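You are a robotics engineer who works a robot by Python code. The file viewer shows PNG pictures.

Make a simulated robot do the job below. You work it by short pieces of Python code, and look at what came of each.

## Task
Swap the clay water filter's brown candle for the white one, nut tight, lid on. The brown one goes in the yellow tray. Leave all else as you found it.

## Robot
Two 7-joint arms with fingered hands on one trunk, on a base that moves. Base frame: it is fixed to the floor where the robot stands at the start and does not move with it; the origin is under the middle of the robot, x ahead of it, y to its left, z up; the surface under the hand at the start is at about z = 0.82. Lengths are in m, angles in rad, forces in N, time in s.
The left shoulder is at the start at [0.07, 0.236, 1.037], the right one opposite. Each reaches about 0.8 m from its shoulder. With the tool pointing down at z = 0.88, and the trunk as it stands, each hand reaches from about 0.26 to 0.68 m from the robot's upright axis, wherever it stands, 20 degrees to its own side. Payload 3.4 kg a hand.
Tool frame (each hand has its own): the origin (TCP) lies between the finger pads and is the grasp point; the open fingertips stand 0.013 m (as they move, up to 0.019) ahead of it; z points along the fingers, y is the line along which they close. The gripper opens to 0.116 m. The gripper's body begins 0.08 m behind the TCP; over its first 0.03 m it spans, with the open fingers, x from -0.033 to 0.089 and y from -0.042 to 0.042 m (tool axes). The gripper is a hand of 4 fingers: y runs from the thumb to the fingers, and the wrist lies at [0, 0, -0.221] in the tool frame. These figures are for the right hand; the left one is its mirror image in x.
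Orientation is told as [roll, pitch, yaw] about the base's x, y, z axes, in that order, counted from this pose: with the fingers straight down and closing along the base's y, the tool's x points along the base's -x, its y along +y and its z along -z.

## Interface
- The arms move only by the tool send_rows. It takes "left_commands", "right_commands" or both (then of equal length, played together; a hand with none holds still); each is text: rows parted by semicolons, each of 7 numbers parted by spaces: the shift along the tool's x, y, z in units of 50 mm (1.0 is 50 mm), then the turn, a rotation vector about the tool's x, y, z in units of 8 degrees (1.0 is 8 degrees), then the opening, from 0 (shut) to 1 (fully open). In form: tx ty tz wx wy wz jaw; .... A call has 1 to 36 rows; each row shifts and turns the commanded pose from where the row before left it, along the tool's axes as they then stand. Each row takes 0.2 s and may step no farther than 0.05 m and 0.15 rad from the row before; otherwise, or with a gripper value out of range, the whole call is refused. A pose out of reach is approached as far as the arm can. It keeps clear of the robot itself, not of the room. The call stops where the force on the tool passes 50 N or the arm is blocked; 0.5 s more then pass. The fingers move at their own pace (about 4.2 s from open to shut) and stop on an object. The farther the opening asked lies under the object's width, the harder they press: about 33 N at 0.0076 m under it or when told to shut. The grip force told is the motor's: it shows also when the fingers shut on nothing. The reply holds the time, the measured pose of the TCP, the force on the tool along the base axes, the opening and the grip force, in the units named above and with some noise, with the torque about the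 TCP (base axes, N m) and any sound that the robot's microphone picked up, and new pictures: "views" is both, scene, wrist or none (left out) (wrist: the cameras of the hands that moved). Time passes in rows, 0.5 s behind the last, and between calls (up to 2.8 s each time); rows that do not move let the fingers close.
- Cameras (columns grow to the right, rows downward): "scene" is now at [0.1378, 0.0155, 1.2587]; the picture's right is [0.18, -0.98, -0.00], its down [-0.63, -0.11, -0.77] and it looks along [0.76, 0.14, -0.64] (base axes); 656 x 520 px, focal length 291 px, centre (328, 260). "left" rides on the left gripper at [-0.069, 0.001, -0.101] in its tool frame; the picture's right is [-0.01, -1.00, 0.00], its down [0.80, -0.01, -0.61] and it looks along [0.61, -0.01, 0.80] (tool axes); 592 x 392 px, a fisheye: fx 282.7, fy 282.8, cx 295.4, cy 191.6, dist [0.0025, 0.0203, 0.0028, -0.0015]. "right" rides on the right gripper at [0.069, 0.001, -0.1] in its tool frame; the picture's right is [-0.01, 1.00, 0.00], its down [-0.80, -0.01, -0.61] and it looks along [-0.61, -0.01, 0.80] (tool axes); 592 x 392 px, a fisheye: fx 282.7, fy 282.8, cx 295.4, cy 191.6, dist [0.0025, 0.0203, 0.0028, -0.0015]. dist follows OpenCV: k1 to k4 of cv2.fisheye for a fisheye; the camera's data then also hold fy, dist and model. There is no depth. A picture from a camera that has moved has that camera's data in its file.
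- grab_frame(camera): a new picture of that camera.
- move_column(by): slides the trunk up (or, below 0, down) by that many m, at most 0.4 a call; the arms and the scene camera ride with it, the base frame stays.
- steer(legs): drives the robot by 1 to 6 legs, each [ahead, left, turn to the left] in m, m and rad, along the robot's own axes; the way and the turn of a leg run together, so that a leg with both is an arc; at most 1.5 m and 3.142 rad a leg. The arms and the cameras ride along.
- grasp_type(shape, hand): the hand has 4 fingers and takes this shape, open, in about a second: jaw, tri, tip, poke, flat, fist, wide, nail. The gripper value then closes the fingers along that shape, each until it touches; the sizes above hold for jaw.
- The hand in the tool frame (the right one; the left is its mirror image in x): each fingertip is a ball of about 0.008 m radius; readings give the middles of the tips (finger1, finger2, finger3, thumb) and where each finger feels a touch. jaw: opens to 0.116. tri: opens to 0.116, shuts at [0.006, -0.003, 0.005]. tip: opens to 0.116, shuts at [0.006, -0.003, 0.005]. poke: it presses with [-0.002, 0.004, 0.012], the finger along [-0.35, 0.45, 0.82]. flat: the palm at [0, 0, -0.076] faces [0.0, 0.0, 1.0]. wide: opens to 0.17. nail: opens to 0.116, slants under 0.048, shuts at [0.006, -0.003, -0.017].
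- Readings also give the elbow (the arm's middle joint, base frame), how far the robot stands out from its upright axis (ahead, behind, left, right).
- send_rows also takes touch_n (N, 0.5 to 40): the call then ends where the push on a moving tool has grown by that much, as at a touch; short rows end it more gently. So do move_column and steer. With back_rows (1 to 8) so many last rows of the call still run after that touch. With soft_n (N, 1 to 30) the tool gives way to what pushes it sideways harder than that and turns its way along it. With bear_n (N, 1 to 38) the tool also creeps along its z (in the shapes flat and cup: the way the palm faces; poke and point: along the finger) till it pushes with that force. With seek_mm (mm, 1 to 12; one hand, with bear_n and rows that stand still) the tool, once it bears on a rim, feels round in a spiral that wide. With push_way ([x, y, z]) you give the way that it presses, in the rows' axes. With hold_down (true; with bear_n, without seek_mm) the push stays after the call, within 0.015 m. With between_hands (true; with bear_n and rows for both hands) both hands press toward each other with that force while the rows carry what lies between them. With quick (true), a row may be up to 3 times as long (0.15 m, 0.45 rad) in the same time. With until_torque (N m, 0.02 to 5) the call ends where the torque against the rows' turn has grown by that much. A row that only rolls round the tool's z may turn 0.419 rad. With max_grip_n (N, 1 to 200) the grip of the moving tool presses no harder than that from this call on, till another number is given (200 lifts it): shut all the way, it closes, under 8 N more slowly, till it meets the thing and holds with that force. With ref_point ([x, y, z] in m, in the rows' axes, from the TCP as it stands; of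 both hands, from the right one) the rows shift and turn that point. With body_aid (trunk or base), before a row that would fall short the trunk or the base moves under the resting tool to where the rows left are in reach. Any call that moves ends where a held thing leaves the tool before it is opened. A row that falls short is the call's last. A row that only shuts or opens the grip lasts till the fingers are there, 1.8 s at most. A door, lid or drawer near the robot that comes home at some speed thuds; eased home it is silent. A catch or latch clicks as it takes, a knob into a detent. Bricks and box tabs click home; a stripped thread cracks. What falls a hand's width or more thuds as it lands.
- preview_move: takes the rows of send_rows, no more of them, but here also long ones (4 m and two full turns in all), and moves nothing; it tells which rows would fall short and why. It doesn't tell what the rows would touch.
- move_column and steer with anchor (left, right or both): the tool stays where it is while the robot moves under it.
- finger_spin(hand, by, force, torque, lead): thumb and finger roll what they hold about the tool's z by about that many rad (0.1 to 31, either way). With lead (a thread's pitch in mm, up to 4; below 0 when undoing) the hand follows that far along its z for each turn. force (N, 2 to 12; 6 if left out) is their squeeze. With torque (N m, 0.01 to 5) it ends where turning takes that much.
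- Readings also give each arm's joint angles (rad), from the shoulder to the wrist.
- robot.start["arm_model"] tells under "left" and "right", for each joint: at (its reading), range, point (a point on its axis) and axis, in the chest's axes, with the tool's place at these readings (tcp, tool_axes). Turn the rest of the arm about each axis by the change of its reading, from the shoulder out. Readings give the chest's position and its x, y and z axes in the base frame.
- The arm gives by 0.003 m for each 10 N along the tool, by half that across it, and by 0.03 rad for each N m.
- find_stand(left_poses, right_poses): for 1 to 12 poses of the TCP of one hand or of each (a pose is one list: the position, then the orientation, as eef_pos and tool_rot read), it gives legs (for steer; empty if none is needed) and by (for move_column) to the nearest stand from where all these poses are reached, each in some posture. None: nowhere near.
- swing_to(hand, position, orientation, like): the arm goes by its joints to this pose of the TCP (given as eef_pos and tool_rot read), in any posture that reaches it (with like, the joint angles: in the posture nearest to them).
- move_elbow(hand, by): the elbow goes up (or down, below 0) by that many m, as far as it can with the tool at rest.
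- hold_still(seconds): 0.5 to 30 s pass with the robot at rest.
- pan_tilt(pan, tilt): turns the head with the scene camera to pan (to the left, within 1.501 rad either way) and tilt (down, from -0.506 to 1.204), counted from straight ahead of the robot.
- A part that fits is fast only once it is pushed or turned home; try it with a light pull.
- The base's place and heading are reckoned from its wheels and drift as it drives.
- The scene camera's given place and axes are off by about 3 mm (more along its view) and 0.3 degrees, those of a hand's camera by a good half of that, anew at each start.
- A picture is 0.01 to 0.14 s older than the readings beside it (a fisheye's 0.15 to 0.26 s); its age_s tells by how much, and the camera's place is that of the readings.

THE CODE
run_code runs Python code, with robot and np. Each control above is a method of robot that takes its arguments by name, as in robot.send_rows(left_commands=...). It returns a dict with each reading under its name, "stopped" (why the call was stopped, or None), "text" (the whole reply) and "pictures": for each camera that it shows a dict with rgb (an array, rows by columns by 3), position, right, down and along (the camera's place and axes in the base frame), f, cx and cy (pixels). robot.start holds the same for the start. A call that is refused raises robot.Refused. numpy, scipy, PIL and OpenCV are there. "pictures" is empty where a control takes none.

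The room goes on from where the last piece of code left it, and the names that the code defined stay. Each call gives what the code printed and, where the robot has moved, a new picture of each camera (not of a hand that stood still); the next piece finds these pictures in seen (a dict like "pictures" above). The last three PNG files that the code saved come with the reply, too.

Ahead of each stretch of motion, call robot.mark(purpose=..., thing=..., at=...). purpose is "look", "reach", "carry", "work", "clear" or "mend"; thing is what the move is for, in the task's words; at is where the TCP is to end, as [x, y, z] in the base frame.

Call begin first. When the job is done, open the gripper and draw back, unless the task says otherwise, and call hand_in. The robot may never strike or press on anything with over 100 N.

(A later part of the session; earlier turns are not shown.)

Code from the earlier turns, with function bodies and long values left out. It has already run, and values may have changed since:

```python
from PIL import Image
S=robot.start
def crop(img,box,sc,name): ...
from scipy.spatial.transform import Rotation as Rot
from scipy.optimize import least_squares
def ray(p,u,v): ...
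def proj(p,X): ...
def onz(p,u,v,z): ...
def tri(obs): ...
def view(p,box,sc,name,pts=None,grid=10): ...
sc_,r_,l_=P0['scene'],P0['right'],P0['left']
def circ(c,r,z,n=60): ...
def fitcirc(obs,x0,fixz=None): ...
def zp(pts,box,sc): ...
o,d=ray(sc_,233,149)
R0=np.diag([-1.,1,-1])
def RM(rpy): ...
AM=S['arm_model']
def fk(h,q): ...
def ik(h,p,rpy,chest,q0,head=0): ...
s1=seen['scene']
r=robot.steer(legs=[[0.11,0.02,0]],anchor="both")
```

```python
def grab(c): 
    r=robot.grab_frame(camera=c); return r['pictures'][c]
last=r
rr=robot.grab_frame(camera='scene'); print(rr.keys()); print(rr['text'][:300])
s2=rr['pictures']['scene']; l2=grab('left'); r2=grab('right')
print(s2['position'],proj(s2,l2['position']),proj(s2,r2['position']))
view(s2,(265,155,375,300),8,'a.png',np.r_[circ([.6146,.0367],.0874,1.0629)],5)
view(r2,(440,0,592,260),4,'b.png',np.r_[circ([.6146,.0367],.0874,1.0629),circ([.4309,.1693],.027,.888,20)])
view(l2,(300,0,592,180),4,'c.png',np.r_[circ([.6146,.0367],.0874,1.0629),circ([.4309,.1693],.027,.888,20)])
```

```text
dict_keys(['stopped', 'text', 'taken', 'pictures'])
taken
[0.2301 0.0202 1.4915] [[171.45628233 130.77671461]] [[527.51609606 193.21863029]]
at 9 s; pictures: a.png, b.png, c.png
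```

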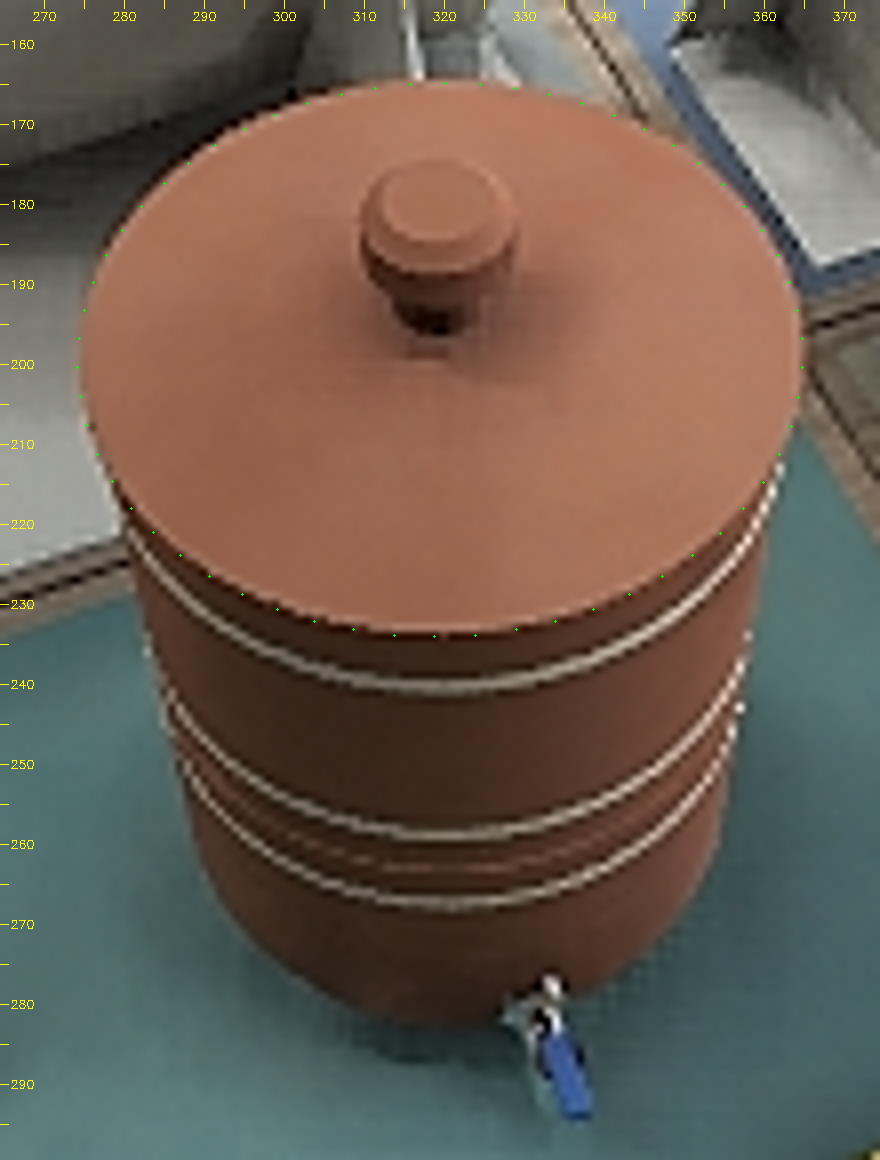

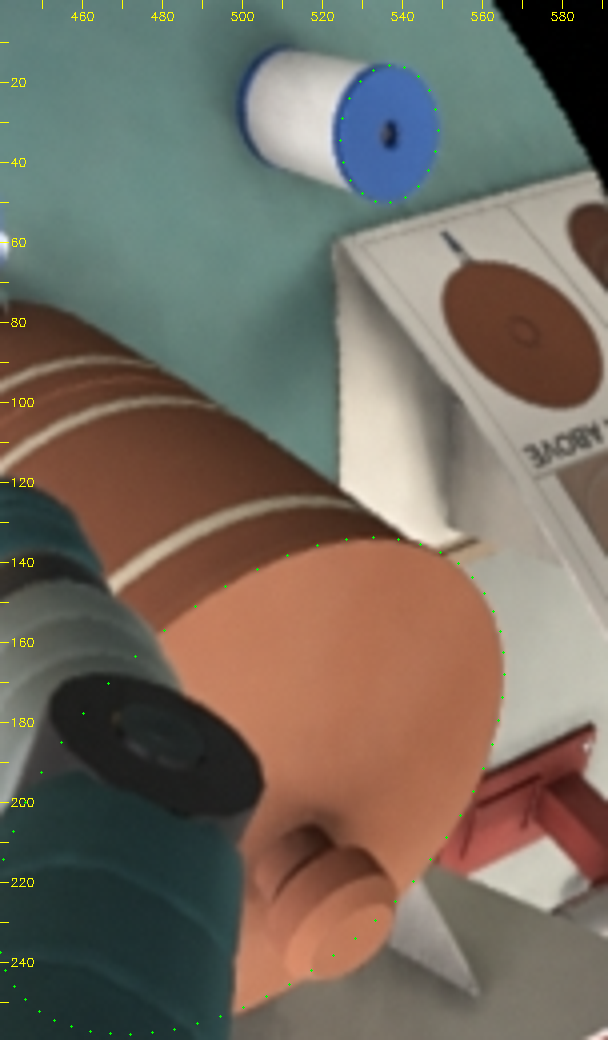

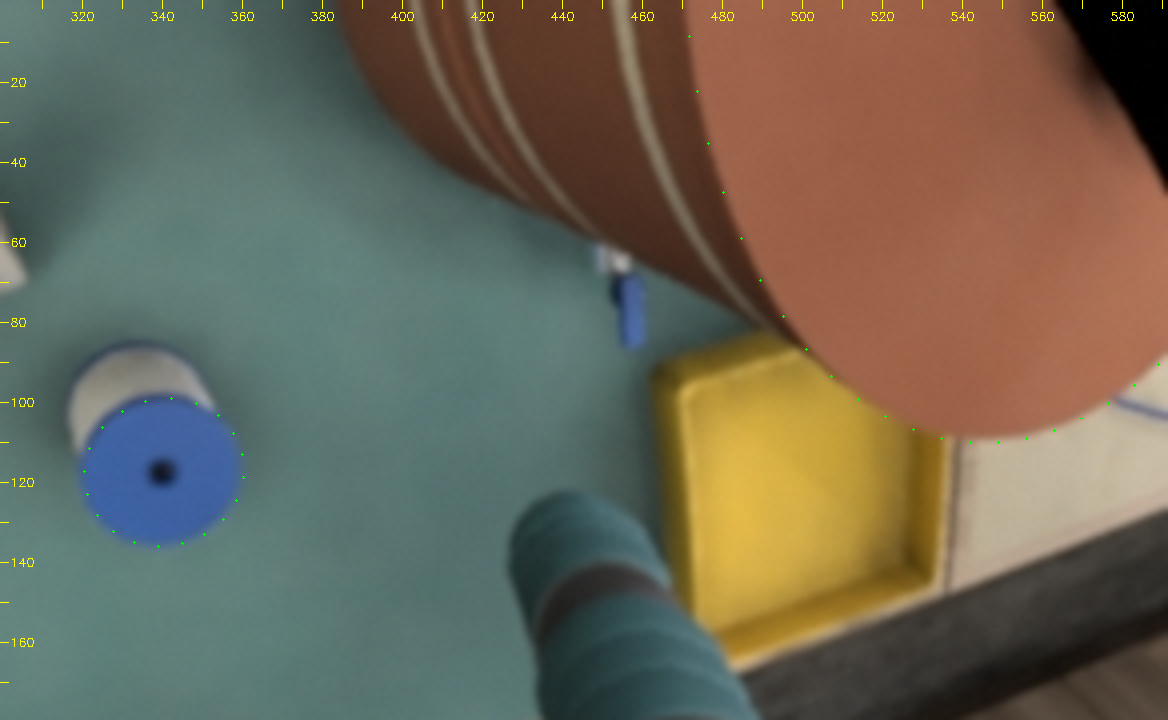

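```python
def pose(h,r=None):
    r=r or last; return np.array(r[h+'_eef_pos']),np.array(r[h+'_tool_rot'])
def mkrows(poses,jaws):
    rows=[]
    for (p0,R0_),(p1,R1_),j in zip(poses[:-1],poses[1:],jaws):
        t=R0_.T@(p1-p0)/0.05; w=Rot.from_matrix(R0_.T@R1_).as_rotvec()/np.radians(8)
        rows.append(' '.join('%.5f'%x for x in np.r_[t,w,j]))
    return '; '.join(rows)
def path(h,wps,rpy=None,jaw=1.0,step=0.04,n=None,blend=0.04,start=None,rot_span=(0,1)):
    p0,e0=start if start is not None else pose(h)
    e1=np.array(e0 if rpy is None else rpy,float)
    P=[p0]+[np.array(w,float) for w in wps]; D=[P[0]]
    for a,b,c in zip(P[:-2],P[1:-1],P[2:]):
        la,lc=np.linalg.norm(b-a),np.linalg.norm(c-b)
        A=b+(a-b)*min(blend,la*.5)/max(la,1e-9);Cc=b+(c-b)*min(blend,lc*.5)/max(lc,1e-9)
        D+=[(1-t)**2*A+2*t*(1-t)*b+t*t*Cc for t in np.linspace(0,1,12)]
    D=np.array(D+[P[-1]]); s=np.r_[0,np.cumsum(np.linalg.norm(np.diff(D,axis=0),axis=1))]
    if n is None: n=int(max(np.ceil(s[-1]/step),np.ceil(np.linalg.norm(e1-e0)/0.13)))+2
    v=np.minimum(1,np.minimum(np.arange(1,n+1),np.arange(n,0,-1))/3.); u=np.r_[0,np.cumsum(v)]/v.sum()
    poses=[(np.array([np.interp(x*s[-1],s,D[:,k]) for k in range(3)]),RM(e0+(e1-e0)*np.clip((x-rot_span[0])/(rot_span[1]-rot_span[0]),0,1))) for x in u]
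    return mkrows(poses,[jaw]*n)
def show(r,hs=('left','right')):
    print('t',r['t'],'stopped:',r['stopped'])
    for h in hs:
        print(h,r[h+'_eef_pos'],r[h+'_tool_rot'],'F',r[h+'_contact_force'],'T',r[h+'_wrist_torque'],'w',r[h+'_gripper_width'],'gf',r[h+'_finger_force'],'q',r[h+'_joint angles'])
        print('  tips',r[h+'_fingertips'])
    base=set(S.keys())
    for line in r['text'].split('\n'):
        if line.split(':')[0] not in base: print('  >',line)
def send(h,rows,quiet=False,**k):
    global last
    last=robot.send_rows(**{h+'_commands':rows},**k)
    if not quiet: show(last,(h,))
    return last
W=lambda w:min(1,w/0.116)
C=np.array([.6155,.0365])
rows=path('left',[[*C,1.137]],[0,0,0],W(.055),step=.025)
print(robot.preview_move(left_commands=rows)['text'])
robot.mark(purpose="reach",thing="filter lid",at=[*C,1.094])
send('left',rows)
l3=grab('left')
view(l3,(200,40,400,220),5,'a.png',np.r_[circ(C,.0175,1.099,30),circ(C,.013,1.104,30)])
```

```text
every row is in reach
left fingertips at the last pose, as now bent (base frame): [[0.633, 0.104, 1.132], [0.595, 0.104, 1.132], [0.595, -0.028, 1.132], [0.633, -0.028, 1.132]]
t 12.2 stopped: None
left [0.6147, 0.0382, 1.1376] [0.0, 0.002, -0.001] F [-1.0, 1.3, 0.4] T [0.01, -0.02, -0.03] w 0.0543 gf 0.2 q [1.988, 0.201, -1.946, 1.349, -1.105, 1.403, -0.539]
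  tips [[-0.0191, 0.0352, 0.0056], [0.0186, 0.0344, 0.0042], [0.0189, -0.0348, 0.005], [-0.0182, -0.0344, 0.0047]]
  > left joints allow a turn about the tool's z of: [2.443, -3.84]
at 12 s; pictures: scene, left, a.png
```

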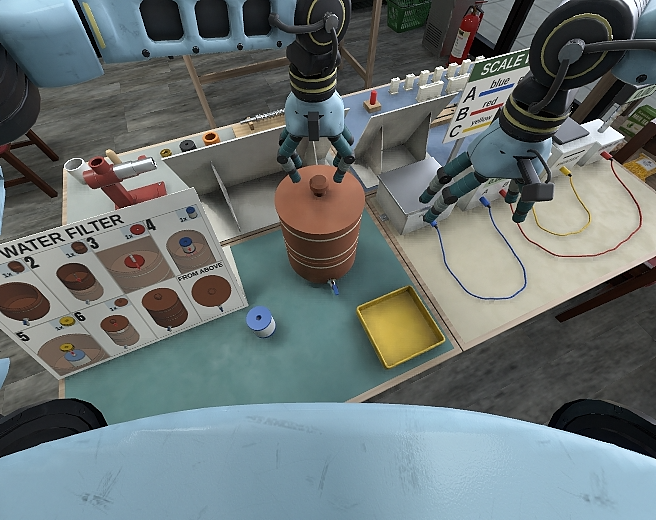

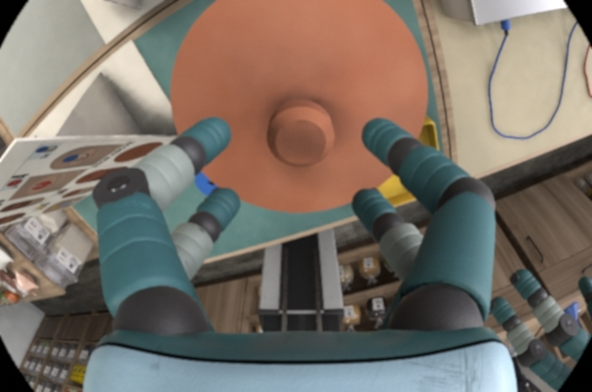

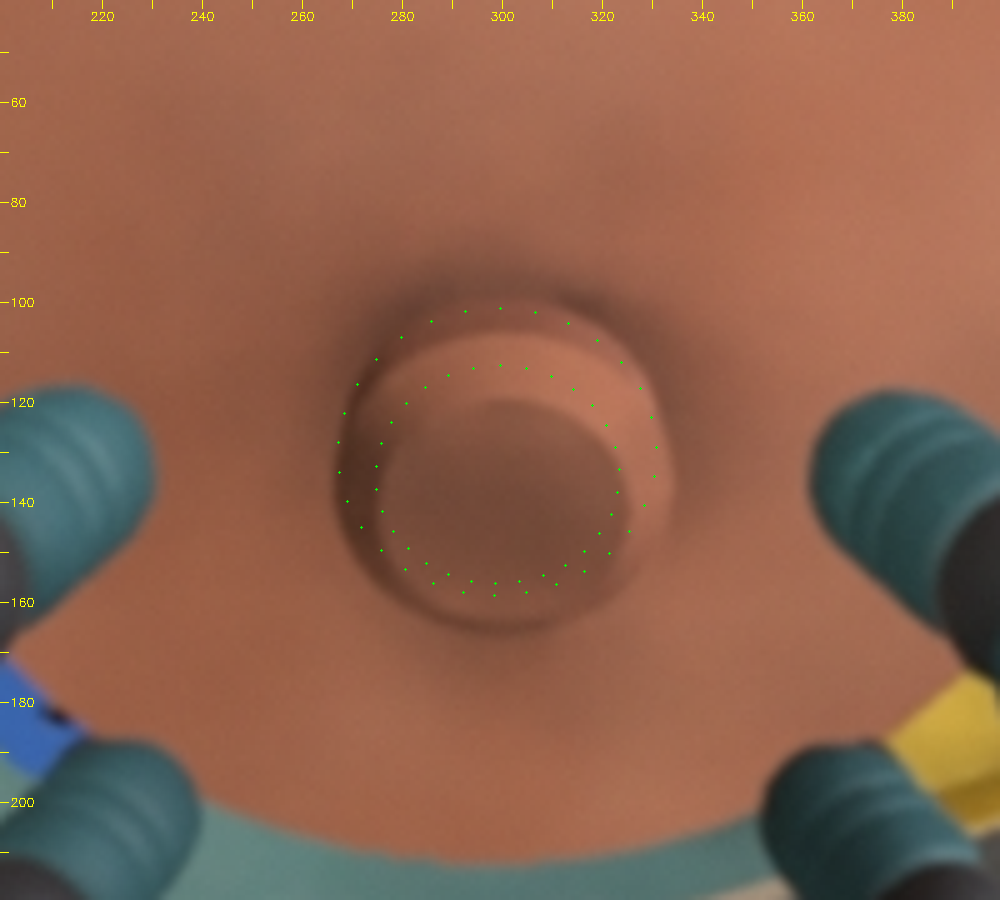

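```python
s3=grab('scene')
print(tri([(l3,300.5,141.5),(s2,319,179.6),(r2,524.5,233.5)]))
print(tri([(l3,300.5,141.5),(s2,319,179.6)]))
print(tri([(l3,300.5,141.5),(sc_,369,144)]))
def tipsW(h,r=None):
    r=r or last;p,e=pose(h,r);return p+np.array(r[h+'_fingertips'])@RM(e).T
def ballpts(p,c,rad=.008,n=24):
    d=c-p['position'];d/=np.linalg.norm(d);a=np.cross(d,[0,1,0.1]);a/=np.linalg.norm(a);b=np.cross(d,a)
    t=np.linspace(0,6.283,n);return c+rad*(np.outer(np.cos(t),a)+np.outer(np.sin(t),b))
view(l3,(160,0,440,240),4,'a.png',np.vstack([ballpts(l3,c) for c in tipsW('left')]+[circ([.6146,.0367],.0874,1.0629,120)]))
```

```text
(array([0.61513126, 0.03536146, 1.10669034]), [np.float64(0.0018152466713880445), np.float64(0.0015199520402540214), np.float64(0.0024277733612440393)])
(array([0.61418217, 0.03618963, 1.1087519 ]), [np.float64(0.0004147152430632517), np.float64(0.00041471524306324506)])
(array([0.61277018, 0.03571543, 1.10599034]), [np.float64(1.0034405393075367e-05), np.float64(1.0034405393086309e-05)])
at 12 s; pictures: a.png
```

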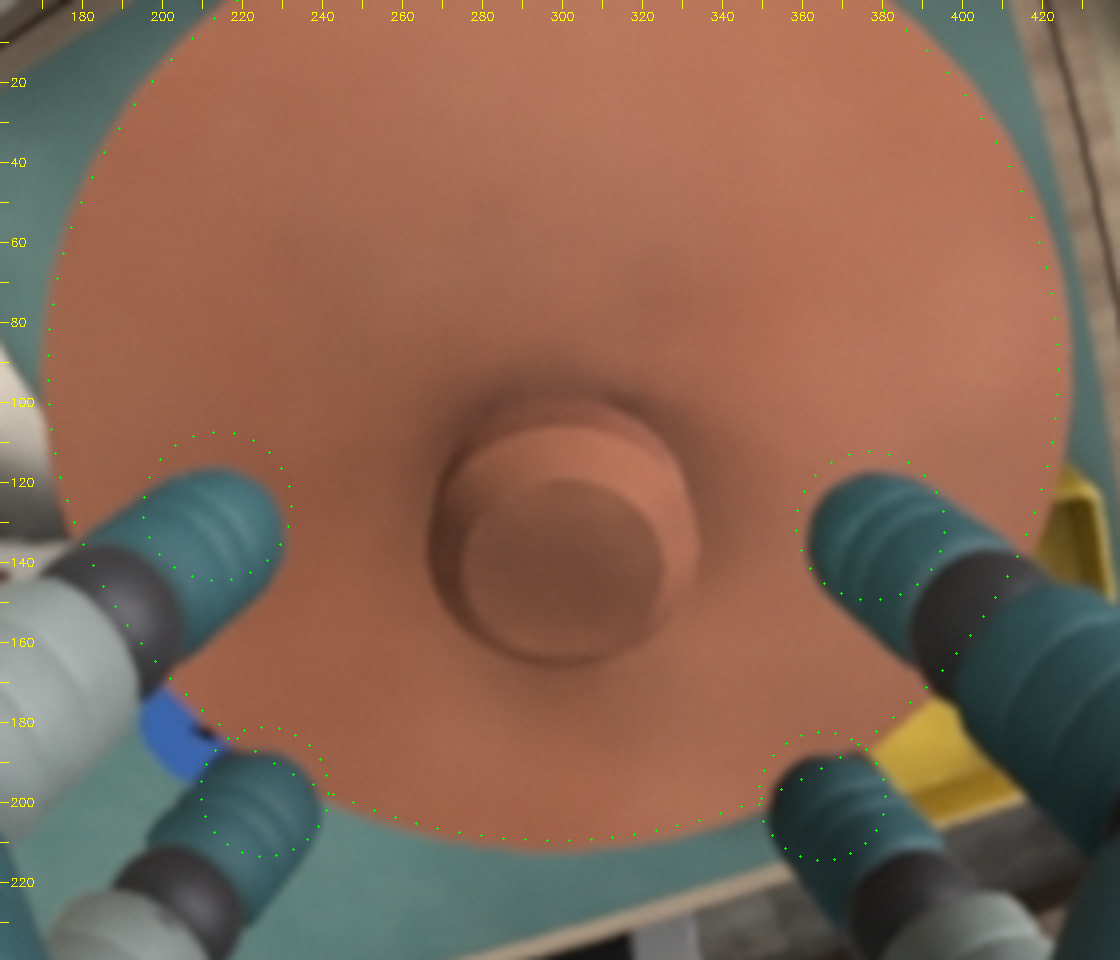

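```python
def edgefit(p,h,r):
    # teal fingertip outline near each modelled tip
    P,e=pose(h,r);R=RM(e);w=r[h+'_gripper_width']/2+.008
    return [P+R@np.array([x,y,.005]) for x in(-.019,.019) for y in (w,-w)]
def corr(p,h,off,e):
    q=dict(p);q['position']=p['position']+RM(e)@off;return q
T=edgefit(l3,'left',last); print(proj(l3,T))
obs=np.array([[212.5,135.3],[380,136],[223.5,203.6],[368.3,204.3]])
s=least_squares(lambda o:np.r_[(proj(corr(l3,'left',o,[0,0,0]),T)-obs).ravel(),o/.003],np.zeros(3));print(s.x,s.fun)
OFF={'left':s.x}
l3c=corr(l3,'left',s.x,[0,0,0])
print(tri([(l3c,300.5,141.5),(s2,319,179.6),(r2,524.5,233.5),(sc_,369,144)]))
T=edgefit(r2,'right',last); print(proj(r2,T))
view(r2,(100,100,490,240),3,'a.png',np.vstack([ballpts(r2,c) for c in T]))
view(s3,(270,130,370,210),10,'b.png',np.vstack([ballpts(s3,c) for c in edgefit(l3,'left',last)]))
```

```text
[[213.66867621 126.9241535 ]
 [378.93633002 129.09084663]
 [224.64230064 197.10441267]
 [365.73956408 198.6907197 ]]
[-0.0017507   0.00015985  0.00315242] [ 0.20865108 -1.46487272  0.51165815  0.03581341  0.72522117  0.28083194
 -1.63419298  1.15340506 -0.58356792  0.05328212  1.05080691]
(array([0.61679206, 0.03592145, 1.10505217]), [np.float64(0.0009986036165905079), np.float64(0.001119250478132308), np.float64(0.0011580917076152591), np.float64(0.00033929926318553385)])
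[[418.66011195 202.90044248]
 [165.475201   204.60900206]
 [437.6014738  137.05534985]
 [144.43120544 140.12837842]]
at 12 s; pictures: a.png, b.png
```

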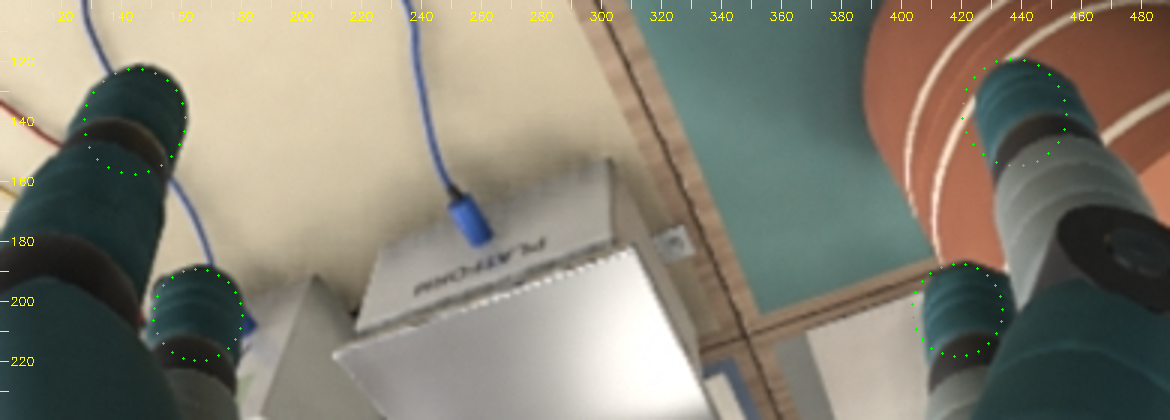

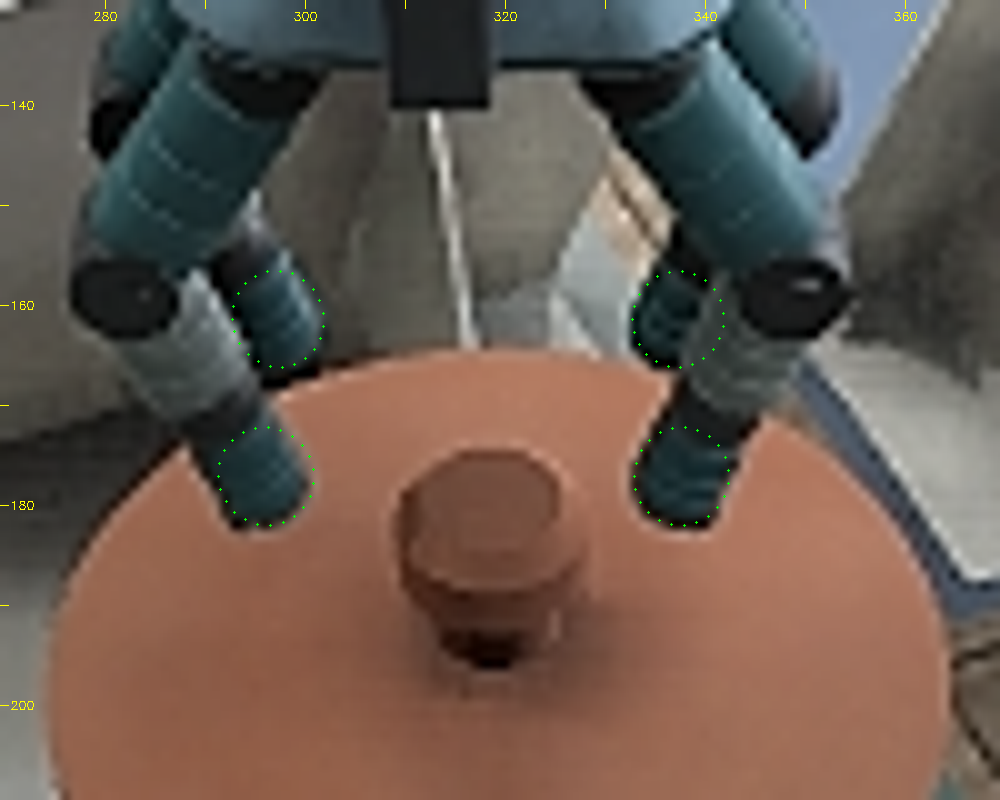

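```python
print(robot.preview_move(left_commands='0 0 0 0 0 0 0.47')['text'])
OFF['right']=np.array([0,-.0008,0])
C=np.array([.616,.036])
rows=path('left',[[*C,1.094]],[0,0,0],W(.045),step=.015,start=(np.array([.615,.0372,1.1373]),np.zeros(3)))
send('left',rows+'; 0 0 0 0 0 0 0; 0 0 0 0 0 0 0',max_grip_n=20)
```

```text
every row is in reach
left fingertips at the last pose, as now bent (base frame): [[0.633, 0.073, 1.132], [0.595, 0.073, 1.132], [0.595, 0.003, 1.132], [0.633, 0.003, 1.132]]
t 17.0 stopped: None
left [0.6149, 0.035, 1.095] [0.002, 0.004, -0.001] F [-0.4, -0.3, 0.4] T [0.0, 0.04, 0.0] w 0.0138 gf 19.9 q [1.918, 0.19, -1.981, 1.365, -1.155, 1.328, -0.52]
  tips [[-0.0188, 0.0112, 0.0045], [0.0185, 0.0046, 0.0026], [0.0189, -0.0078, 0.0028], [-0.0192, -0.0141, 0.0026]]
  > left_mean force: [-0.03, 0.09, 0.21]
  > left_touch: [[-0.0159, 0.0102, -0.0003], [0.0133, 0.0052, -0.0009], [0.0151, -0.0078, -0.001], [-0.0163, -0.0129, -0.0012]]
  > right_mean force: [0.14, -0.14, -0.11]
  > left joints allow a turn about the tool's z of: [2.443, -3.84]
at 17 s; pictures: scene, left
```

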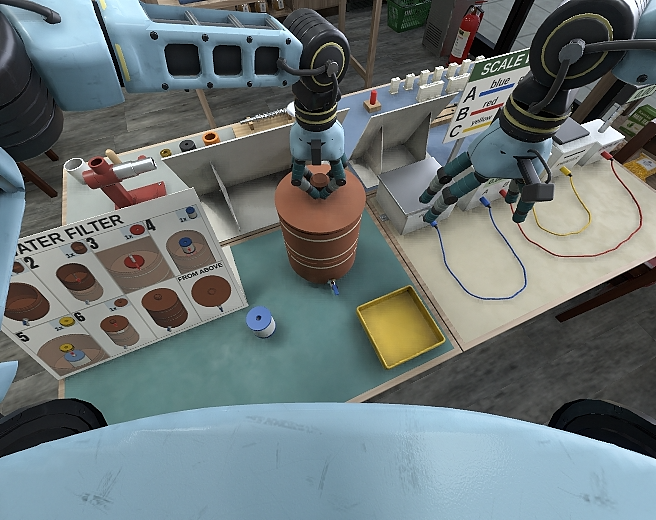

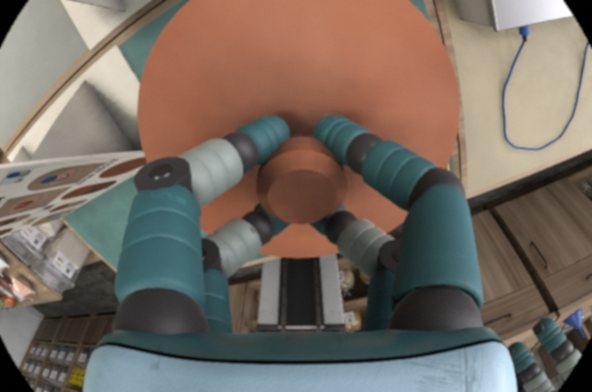

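```python
lid_grasp=last; l4=seen['left']
robot.mark(purpose="carry",thing="filter lid",at=[.355,.035,.865])
p,e=pose('left')
rows=path('left',[p+[0,0,.045]],e,0,step=.01)
send('left',rows)
```

```text
t 19.7 stopped: None
left [0.6139, 0.0366, 1.1405] [0.001, -0.004, 0.002] F [0.4, -0.3, -5.1] T [0.03, 0.02, -0.01] w 0.0143 gf 19.7 q [2.004, 0.194, -1.953, 1.353, -1.093, 1.398, -0.536]
  tips [[-0.0188, 0.0106, 0.0021], [0.0185, 0.0046, 0.0026], [0.0189, -0.0078, 0.0028], [-0.0187, -0.0138, 0.0021]]
  > left_touch: [[-0.0157, 0.01, -0.0031], [0.0148, 0.0051, -0.0011], [0.0154, -0.0072, -0.0006], [-0.016, -0.013, -0.0019]]
  > left joints allow a turn about the tool's z of: [2.443, -3.84]
at 20 s; pictures: scene, left
```

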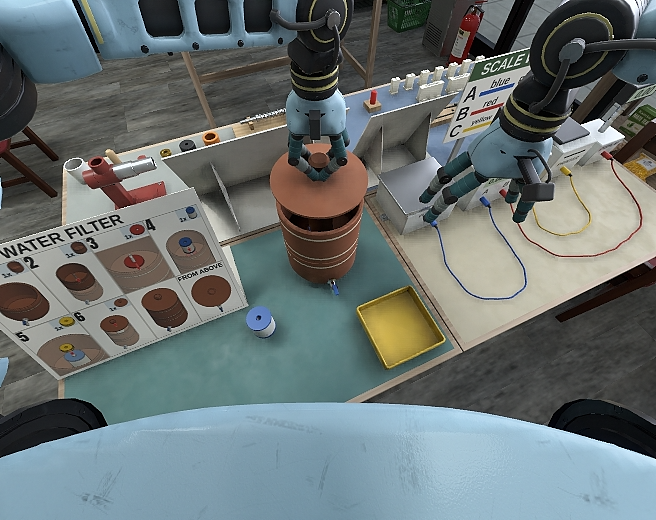

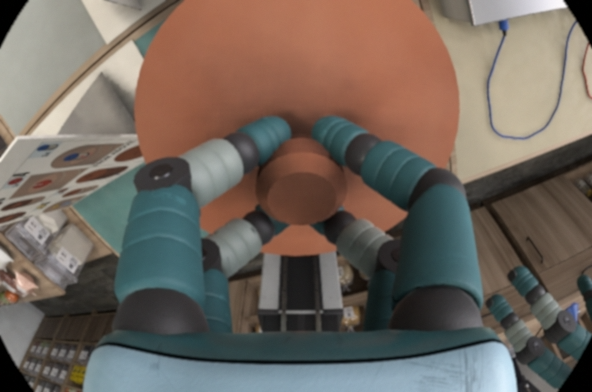

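```python
LID=np.array([.358,.035])
rows=path('left',[[.39,.035,1.145],[*LID,1.0],[*LID,.893]],[0,0,0],0,step=.035,blend=.06)
pv=robot.preview_move(left_commands=rows)['text'];print(pv)
if pv.startswith('every'):
    send('left',rows)
    if not last['stopped']:
        send('left','; '.join(['0 0 0.08 0 0 0 0']*11),touch_n=5)
```

```text
every row is in reach
left fingertips at the last pose, as now bent (base frame): [[0.378, 0.046, 0.889], [0.34, 0.041, 0.89], [0.34, 0.028, 0.889], [0.378, 0.022, 0.89]]
t 24.4 stopped: None
left [0.3579, 0.0368, 0.8921] [0.002, 0.002, 0.003] F [-0.8, 0.8, -6.3] T [-0.01, 0.04, 0.0] w 0.0134 gf 20.1 q [1.82, -0.079, -2.386, 2.11, -1.81, 0.735, 0.618]
  tips [[-0.0188, 0.0063, 0.0023], [0.0193, 0.0039, 0.0021], [0.0185, -0.0071, 0.0042], [-0.019, -0.0131, 0.0021]]
  > left_touch: [[-0.0161, 0.0069, -0.0017], [0.0142, 0.0033, -0.0024], [0.0153, -0.0069, -0.0013], [-0.0161, -0.0133, -0.0043]]
  > left joints allow a turn about the tool's z of: [2.967, -3.316]
t 26.8 stopped: stopped in row 10 (left hand): the force on the tool changed by as much as was asked; the commanded pose now lies on the row's line, as far along as the tool got
left [0.357, 0.0348, 0.8624] [0.0, 0.003, 0.003] F [-0.2, -0.5, -6.3] T [0.01, 0.01, -0.02] w 0.0132 gf 20.3 q [1.691, -0.054, -2.4, 2.042, -1.902, 0.78, 0.613]
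  tips [[-0.0187, 0.0059, 0.0033], [0.0193, 0.0039, 0.0021], [0.0188, -0.0073, 0.0024], [-0.0178, -0.011, 0.0007]]
  > left_touch: [[-0.0156, 0.0098, -0.0019], [0.0158, 0.003, -0.0017], [0.0162, -0.0061, -0.0025], [-0.0146, -0.0115, -0.0038]]
  > left joints allow a turn about the tool's z of: [3.665, -3.316]
  > stopped in row 10 (left hand): the force on the tool changed by as much as was asked; the commanded pose now lies on the row's line, as far along as the tool got
at 27 s; pictures: scene, left
```

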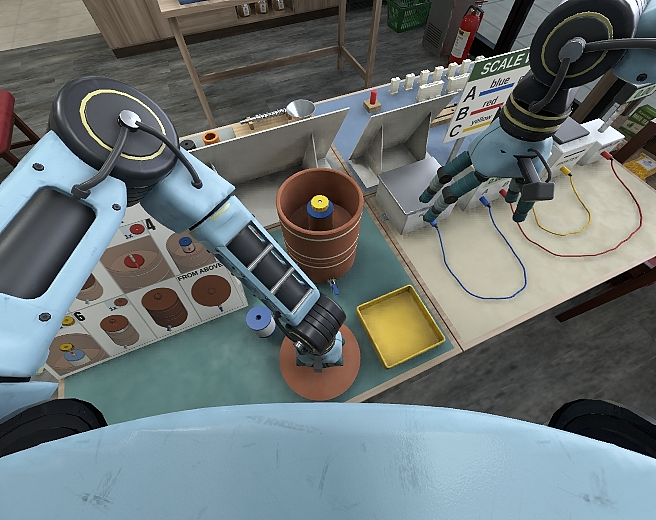

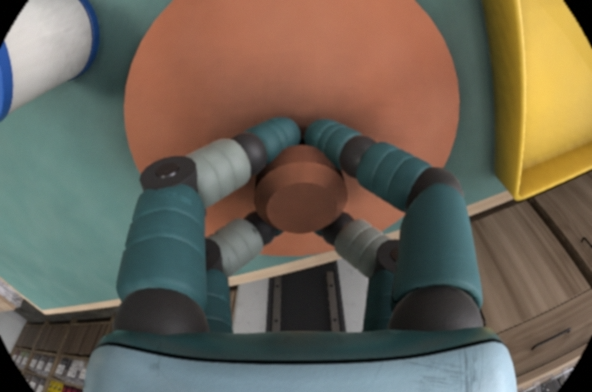

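```python
send('left','0 0 0.04 0 0 0 0; 0 0 0.04 0 0 0 0')
s5=grab('scene')
view(s5,(265,155,375,260),8,'a.png',None,5)
```

```text
t 27.8 stopped: None
left [0.3587, 0.0358, 0.8599] [-0.003, 0.004, 0.002] F [0.6, 0.3, -1.6] T [-0.18, 0.19, 0.03] w 0.0132 gf 20.2 q [1.637, -0.009, -2.375, 2.032, -1.934, 0.829, 0.585]
  tips [[-0.0192, 0.0049, 0.0021], [0.0193, 0.0039, 0.0021], [0.0188, -0.0073, 0.0024], [-0.0178, -0.011, 0.0007]]
  > left_touch: [[-0.015, 0.0093, -0.0031], [0.0162, 0.0032, -0.0021], [0.0161, -0.0065, -0.0014], [-0.0159, -0.0122, -0.0017]]
  > left joints allow a turn about the tool's z of: [3.665, -3.316]
at 28 s; pictures: scene, left, a.png
```

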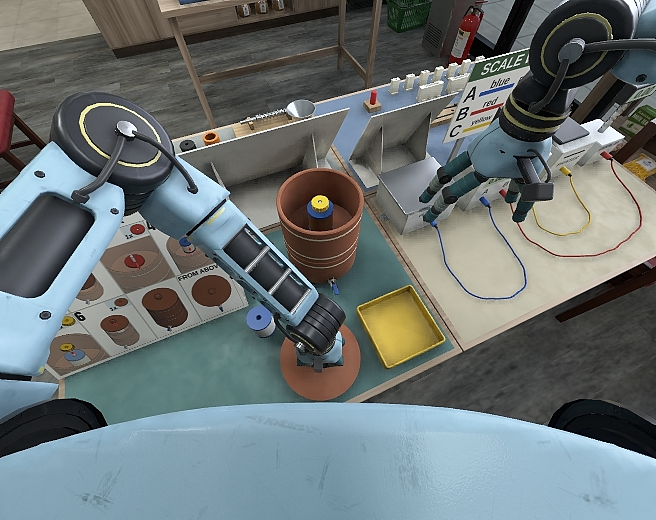

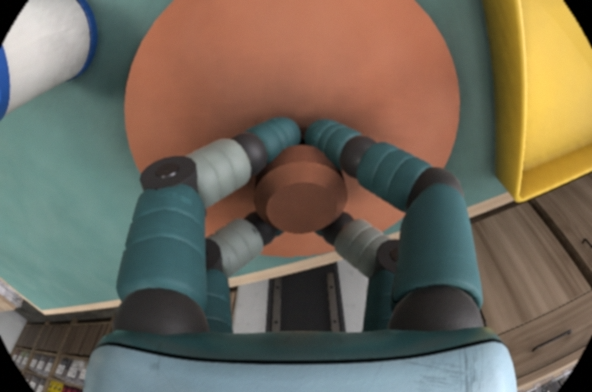

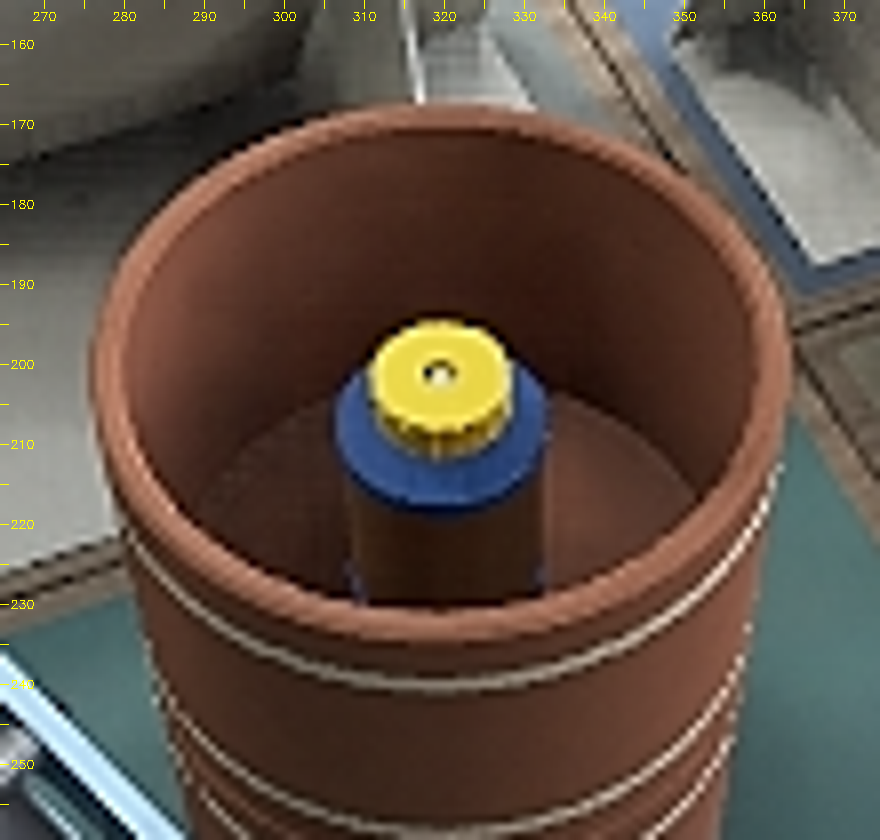

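```python
def cam(h):
    p=grab(h); return corr(p,h,OFF[h],pose(h)[1])
r5=cam('right')
for uv in [(319.2,200.7),(319.3,207)]:
    o,d=ray(s5,*uv);print(o+d*(.616-o[0])/d[0])
view(s5,(295,180,345,235),16,'a.png',np.r_[circ(C,.0175,1.056,30),circ(C,.0175,1.045,30),circ(C,.027,1.04,40),circ(C,.027,.975,40)],5)
view(r5,(430,110,592,270),6,'b.png',np.r_[circ(C,.0175,1.056,30),circ(C,.027,1.04,40),circ(C,.084,1.058,80),circ(C,.077,1.058,80)])
```

```text
[0.616      0.0370781  1.04951061]
[0.616      0.03739085 1.03045267]
at 28 s; pictures: a.png, b.png
```

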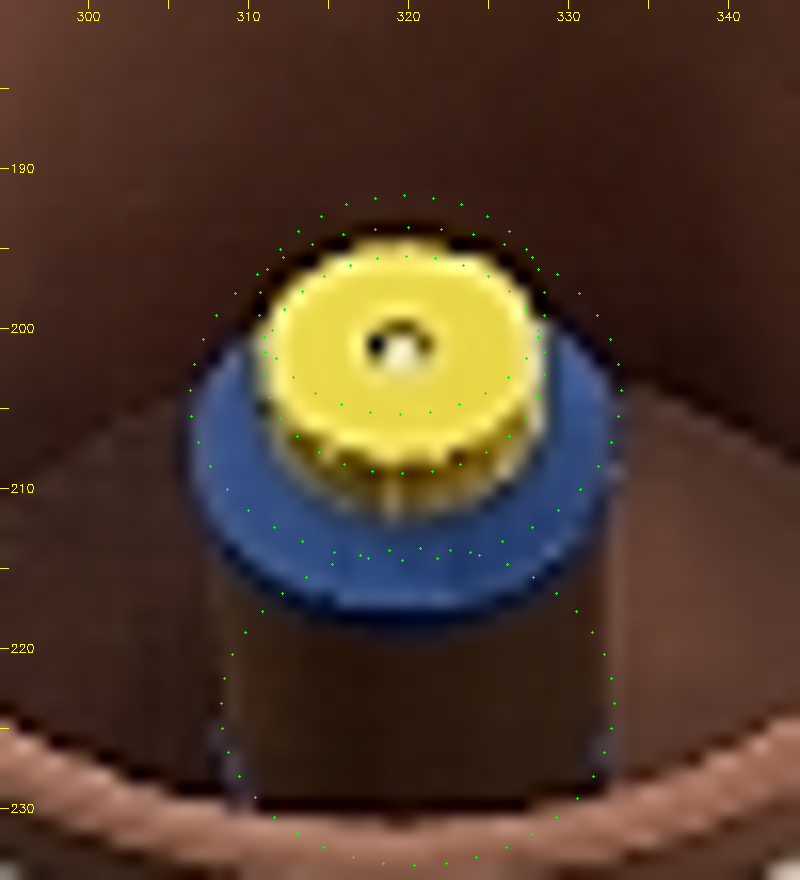

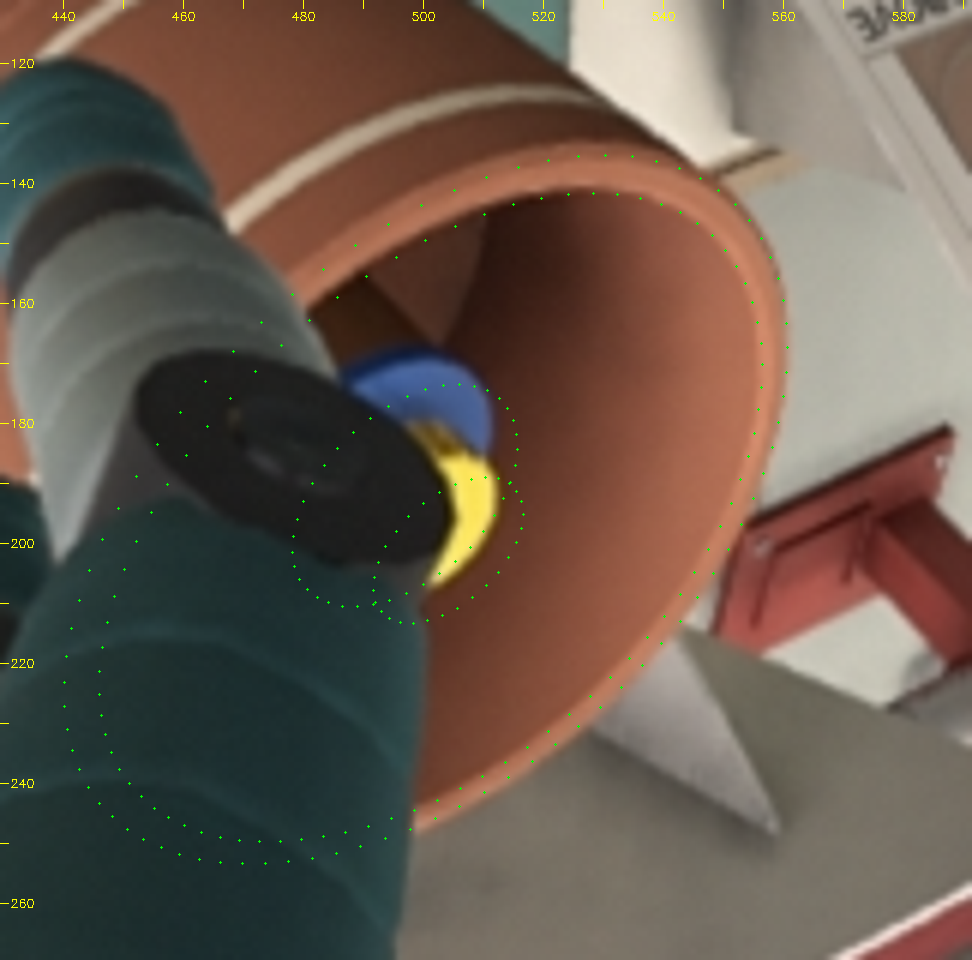

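```python
robot.mark(purpose="clear",thing="filter lid",at=[.42,.19,1.10])
rows='0 0 0 0 0 0 %.3f; '%W(.05)+path('left',[[.36,.036,.95],[.42,.19,1.10]],[0,0,0],W(.07),step=.04)
pv=robot.preview_move(left_commands=rows)['text'];print(pv)
send('left',rows)
robot.mark(purpose="reach",thing="nut",at=[*C,1.047])
rows=path('right',[[.606,.012,1.135],[*C,1.085]],[0,0,-.2],W(.045),step=.025)
pv=robot.preview_move(right_commands=rows)['text'];print(pv)
if pv.startswith('every'):
    send('right',rows)
    r6=cam('right');s6=grab('scene')
    view(r6,(200,40,400,220),5,'a.png',np.r_[circ(C,.0175,1.047,30),circ(C,.0175,1.036,30),circ(C,.027,1.031,40)])
```

```text
every row is in reach
left fingertips at the last pose, as now bent (base frame): [[0.439, 0.195, 1.097], [0.401, 0.193, 1.097], [0.401, 0.182, 1.097], [0.438, 0.178, 1.098]]
t 31.6 stopped: None
left [0.4204, 0.1885, 1.1002] [-0.001, -0.003, -0.001] F [-0.6, -0.1, 0.5] T [0.05, 0.02, 0.02] w 0.0706 gf 0.0 q [2.311, 0.963, -2.196, 2.463, -1.306, 1.276, -0.241]
  tips [[-0.0193, 0.0428, 0.0054], [0.0191, 0.0429, 0.0054], [0.0185, -0.0434, 0.0045], [-0.0181, -0.0433, 0.0049]]
  > left joints allow a turn about the tool's z of: [2.793, -3.316]
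every row is in reach
right fingertips at the last pose, as now bent (base frame): [[0.609, 0.104, 1.081], [0.646, 0.097, 1.081], [0.62, -0.033, 1.081], [0.583, -0.025, 1.081]]
t 35.7 stopped: None
right [0.6153, 0.0352, 1.0868] [0.0, 0.001, -0.195] F [0.8, 0.7, 0.2] T [0.04, -0.01, 0.02] w 0.0445 gf 0.1 q [1.97, 0.042, -2.1, 1.265, -1.011, 1.253, 2.789]
  tips [[0.0183, 0.0314, 0.0054], [-0.019, 0.0311, 0.0047], [-0.0186, -0.0304, 0.0047], [0.0193, -0.0301, 0.0049]]
  > right joints allow a turn about the tool's z of: [0.349, -5.76]
at 36 s; pictures: scene, right, left, a.png
```

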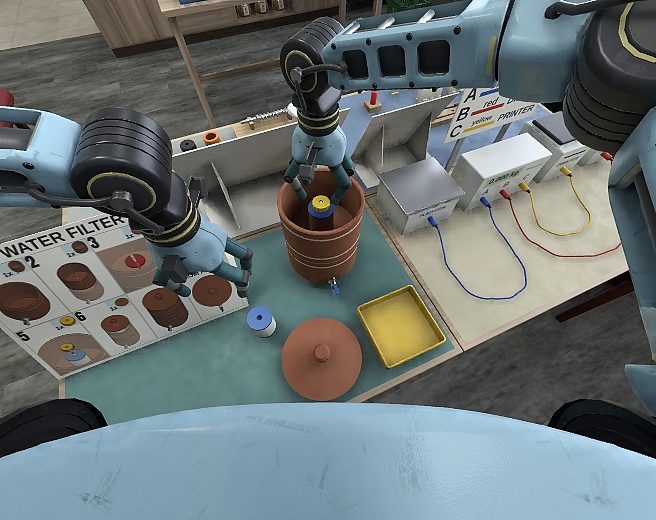

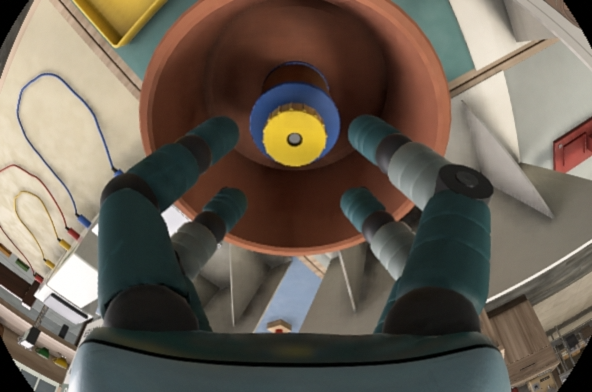

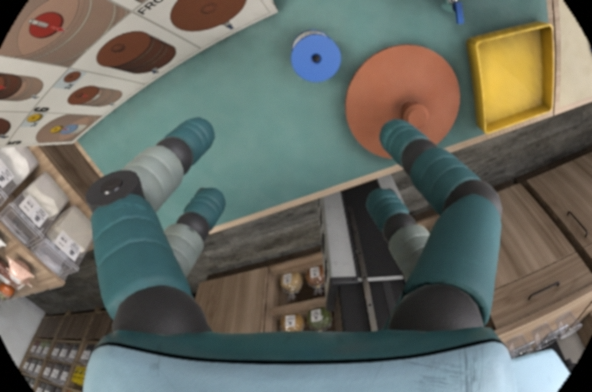

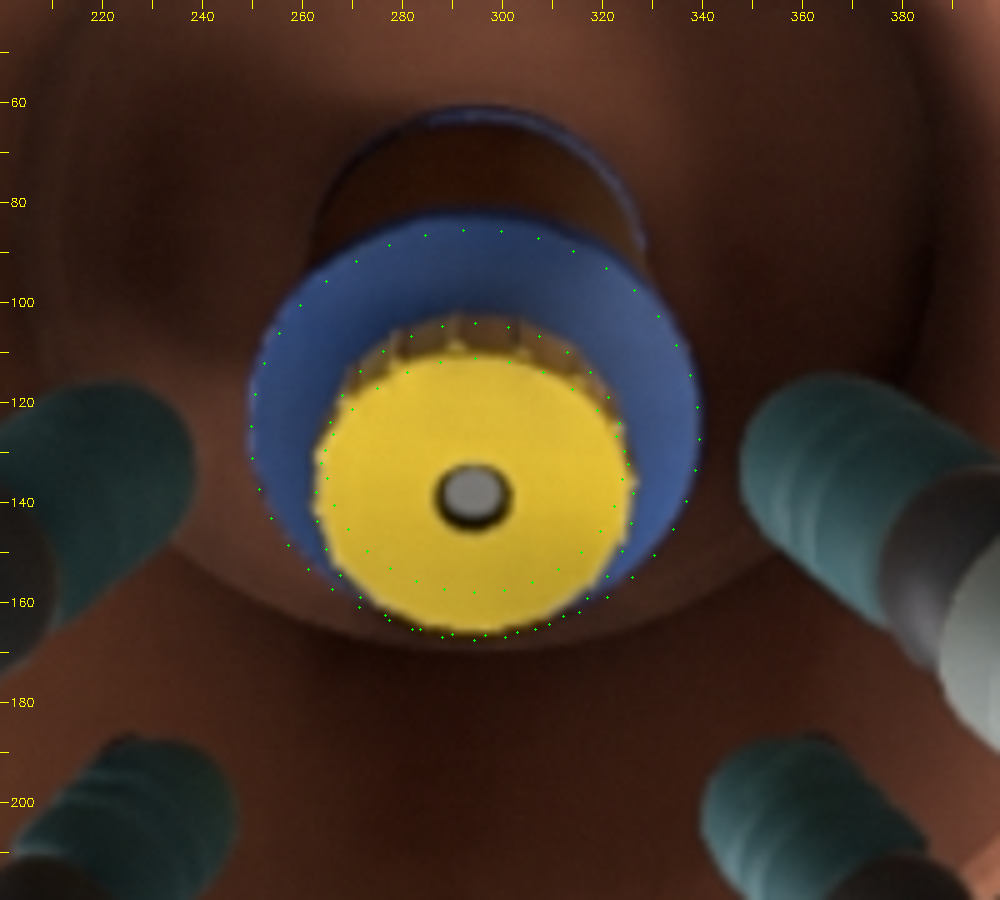

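```python
print(tri([(r6,294.2,139),(s6,319.2,200.7)]))
N=np.array([.6155,.0362])
rows=path('right',[[*N,1.0455]],[0,0,-.2],W(.036),step=.015)
send('right',rows+'; 0 0 0 0 0 0 0',max_grip_n=18)
```

```text
(array([0.60942975, 0.03784004, 1.05743035]), [np.float64(0.0006260634232590712), np.float64(0.0006260634232590461)])
t 38.9 stopped: None
right [0.6137, 0.0363, 1.0452] [-0.003, 0.003, -0.203] F [-0.9, 0.5, 0.1] T [0.0, -0.05, -0.04] w 0.0101 gf 12.5 q [1.897, 0.021, -2.14, 1.255, -1.047, 1.182, 2.808]
  tips [[0.0191, 0.0081, 0.003], [-0.0188, 0.0123, 0.0041], [-0.0181, -0.0146, 0.004], [0.0189, -0.0068, 0.003]]
  > right_touch: [[0.015, 0.0057, 0.0036], [-0.0151, 0.0103, 0.0043], [-0.0153, -0.0109, 0.0048], [0.0139, -0.0048, 0.0016]]
  > right joints allow a turn about the tool's z of: [0.349, -5.76]
at 39 s; pictures: scene, right
```

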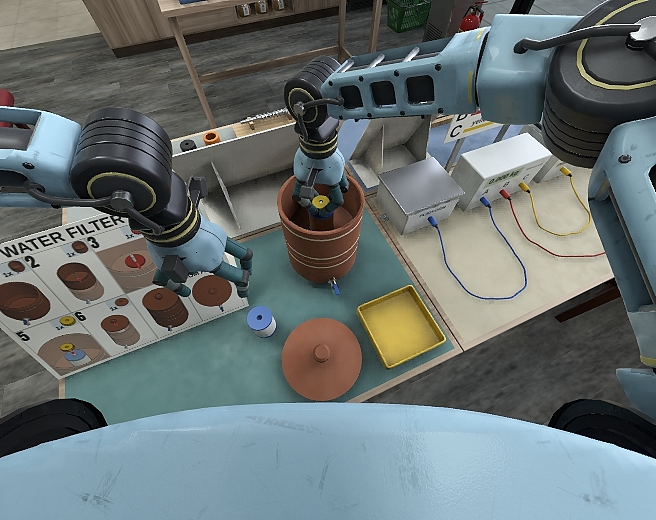

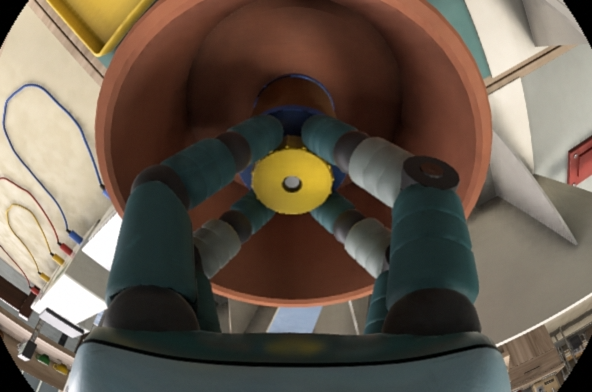

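```python
r7=cam('right'); nut_grasp=last
robot.mark(purpose="work",thing="nut",at=[*N,1.0455])
send('right','; '.join(['0 0 0 0 0 -0.8 0']*5),ref_point=[-.0018,0,0],until_torque=1.0)
r8=cam('right')
Image.fromarray(np.vstack([r7['rgb'][20:320,80:510],r8['rgb'][20:320,80:510]])).resize((860,1200),Image.BICUBIC).save('a.png')
```

```text
t 40.4 stopped: None
right [0.6142, 0.0349, 1.0433] [-0.001, -0.002, 0.352] F [-1.8, -0.7, -0.1] T [0.01, -0.12, -0.03] w 0.0101 gf 15.2 q [1.861, 0.049, -2.082, 1.265, -1.122, 1.211, 2.281]
  tips [[0.0189, 0.0059, 0.003], [-0.0188, 0.0123, 0.0041], [-0.0181, -0.0146, 0.004], [0.0203, -0.0052, 0.0016]]
  > right_touch: [[0.0143, 0.005, 0.0018], [-0.0147, 0.0087, 0.004], [-0.0154, -0.0113, 0.0041], [0.014, -0.003, 0.0015]]
  > right joints allow a turn about the tool's z of: [0.873, -5.236]
at 40 s; pictures: scene, right, a.png
```

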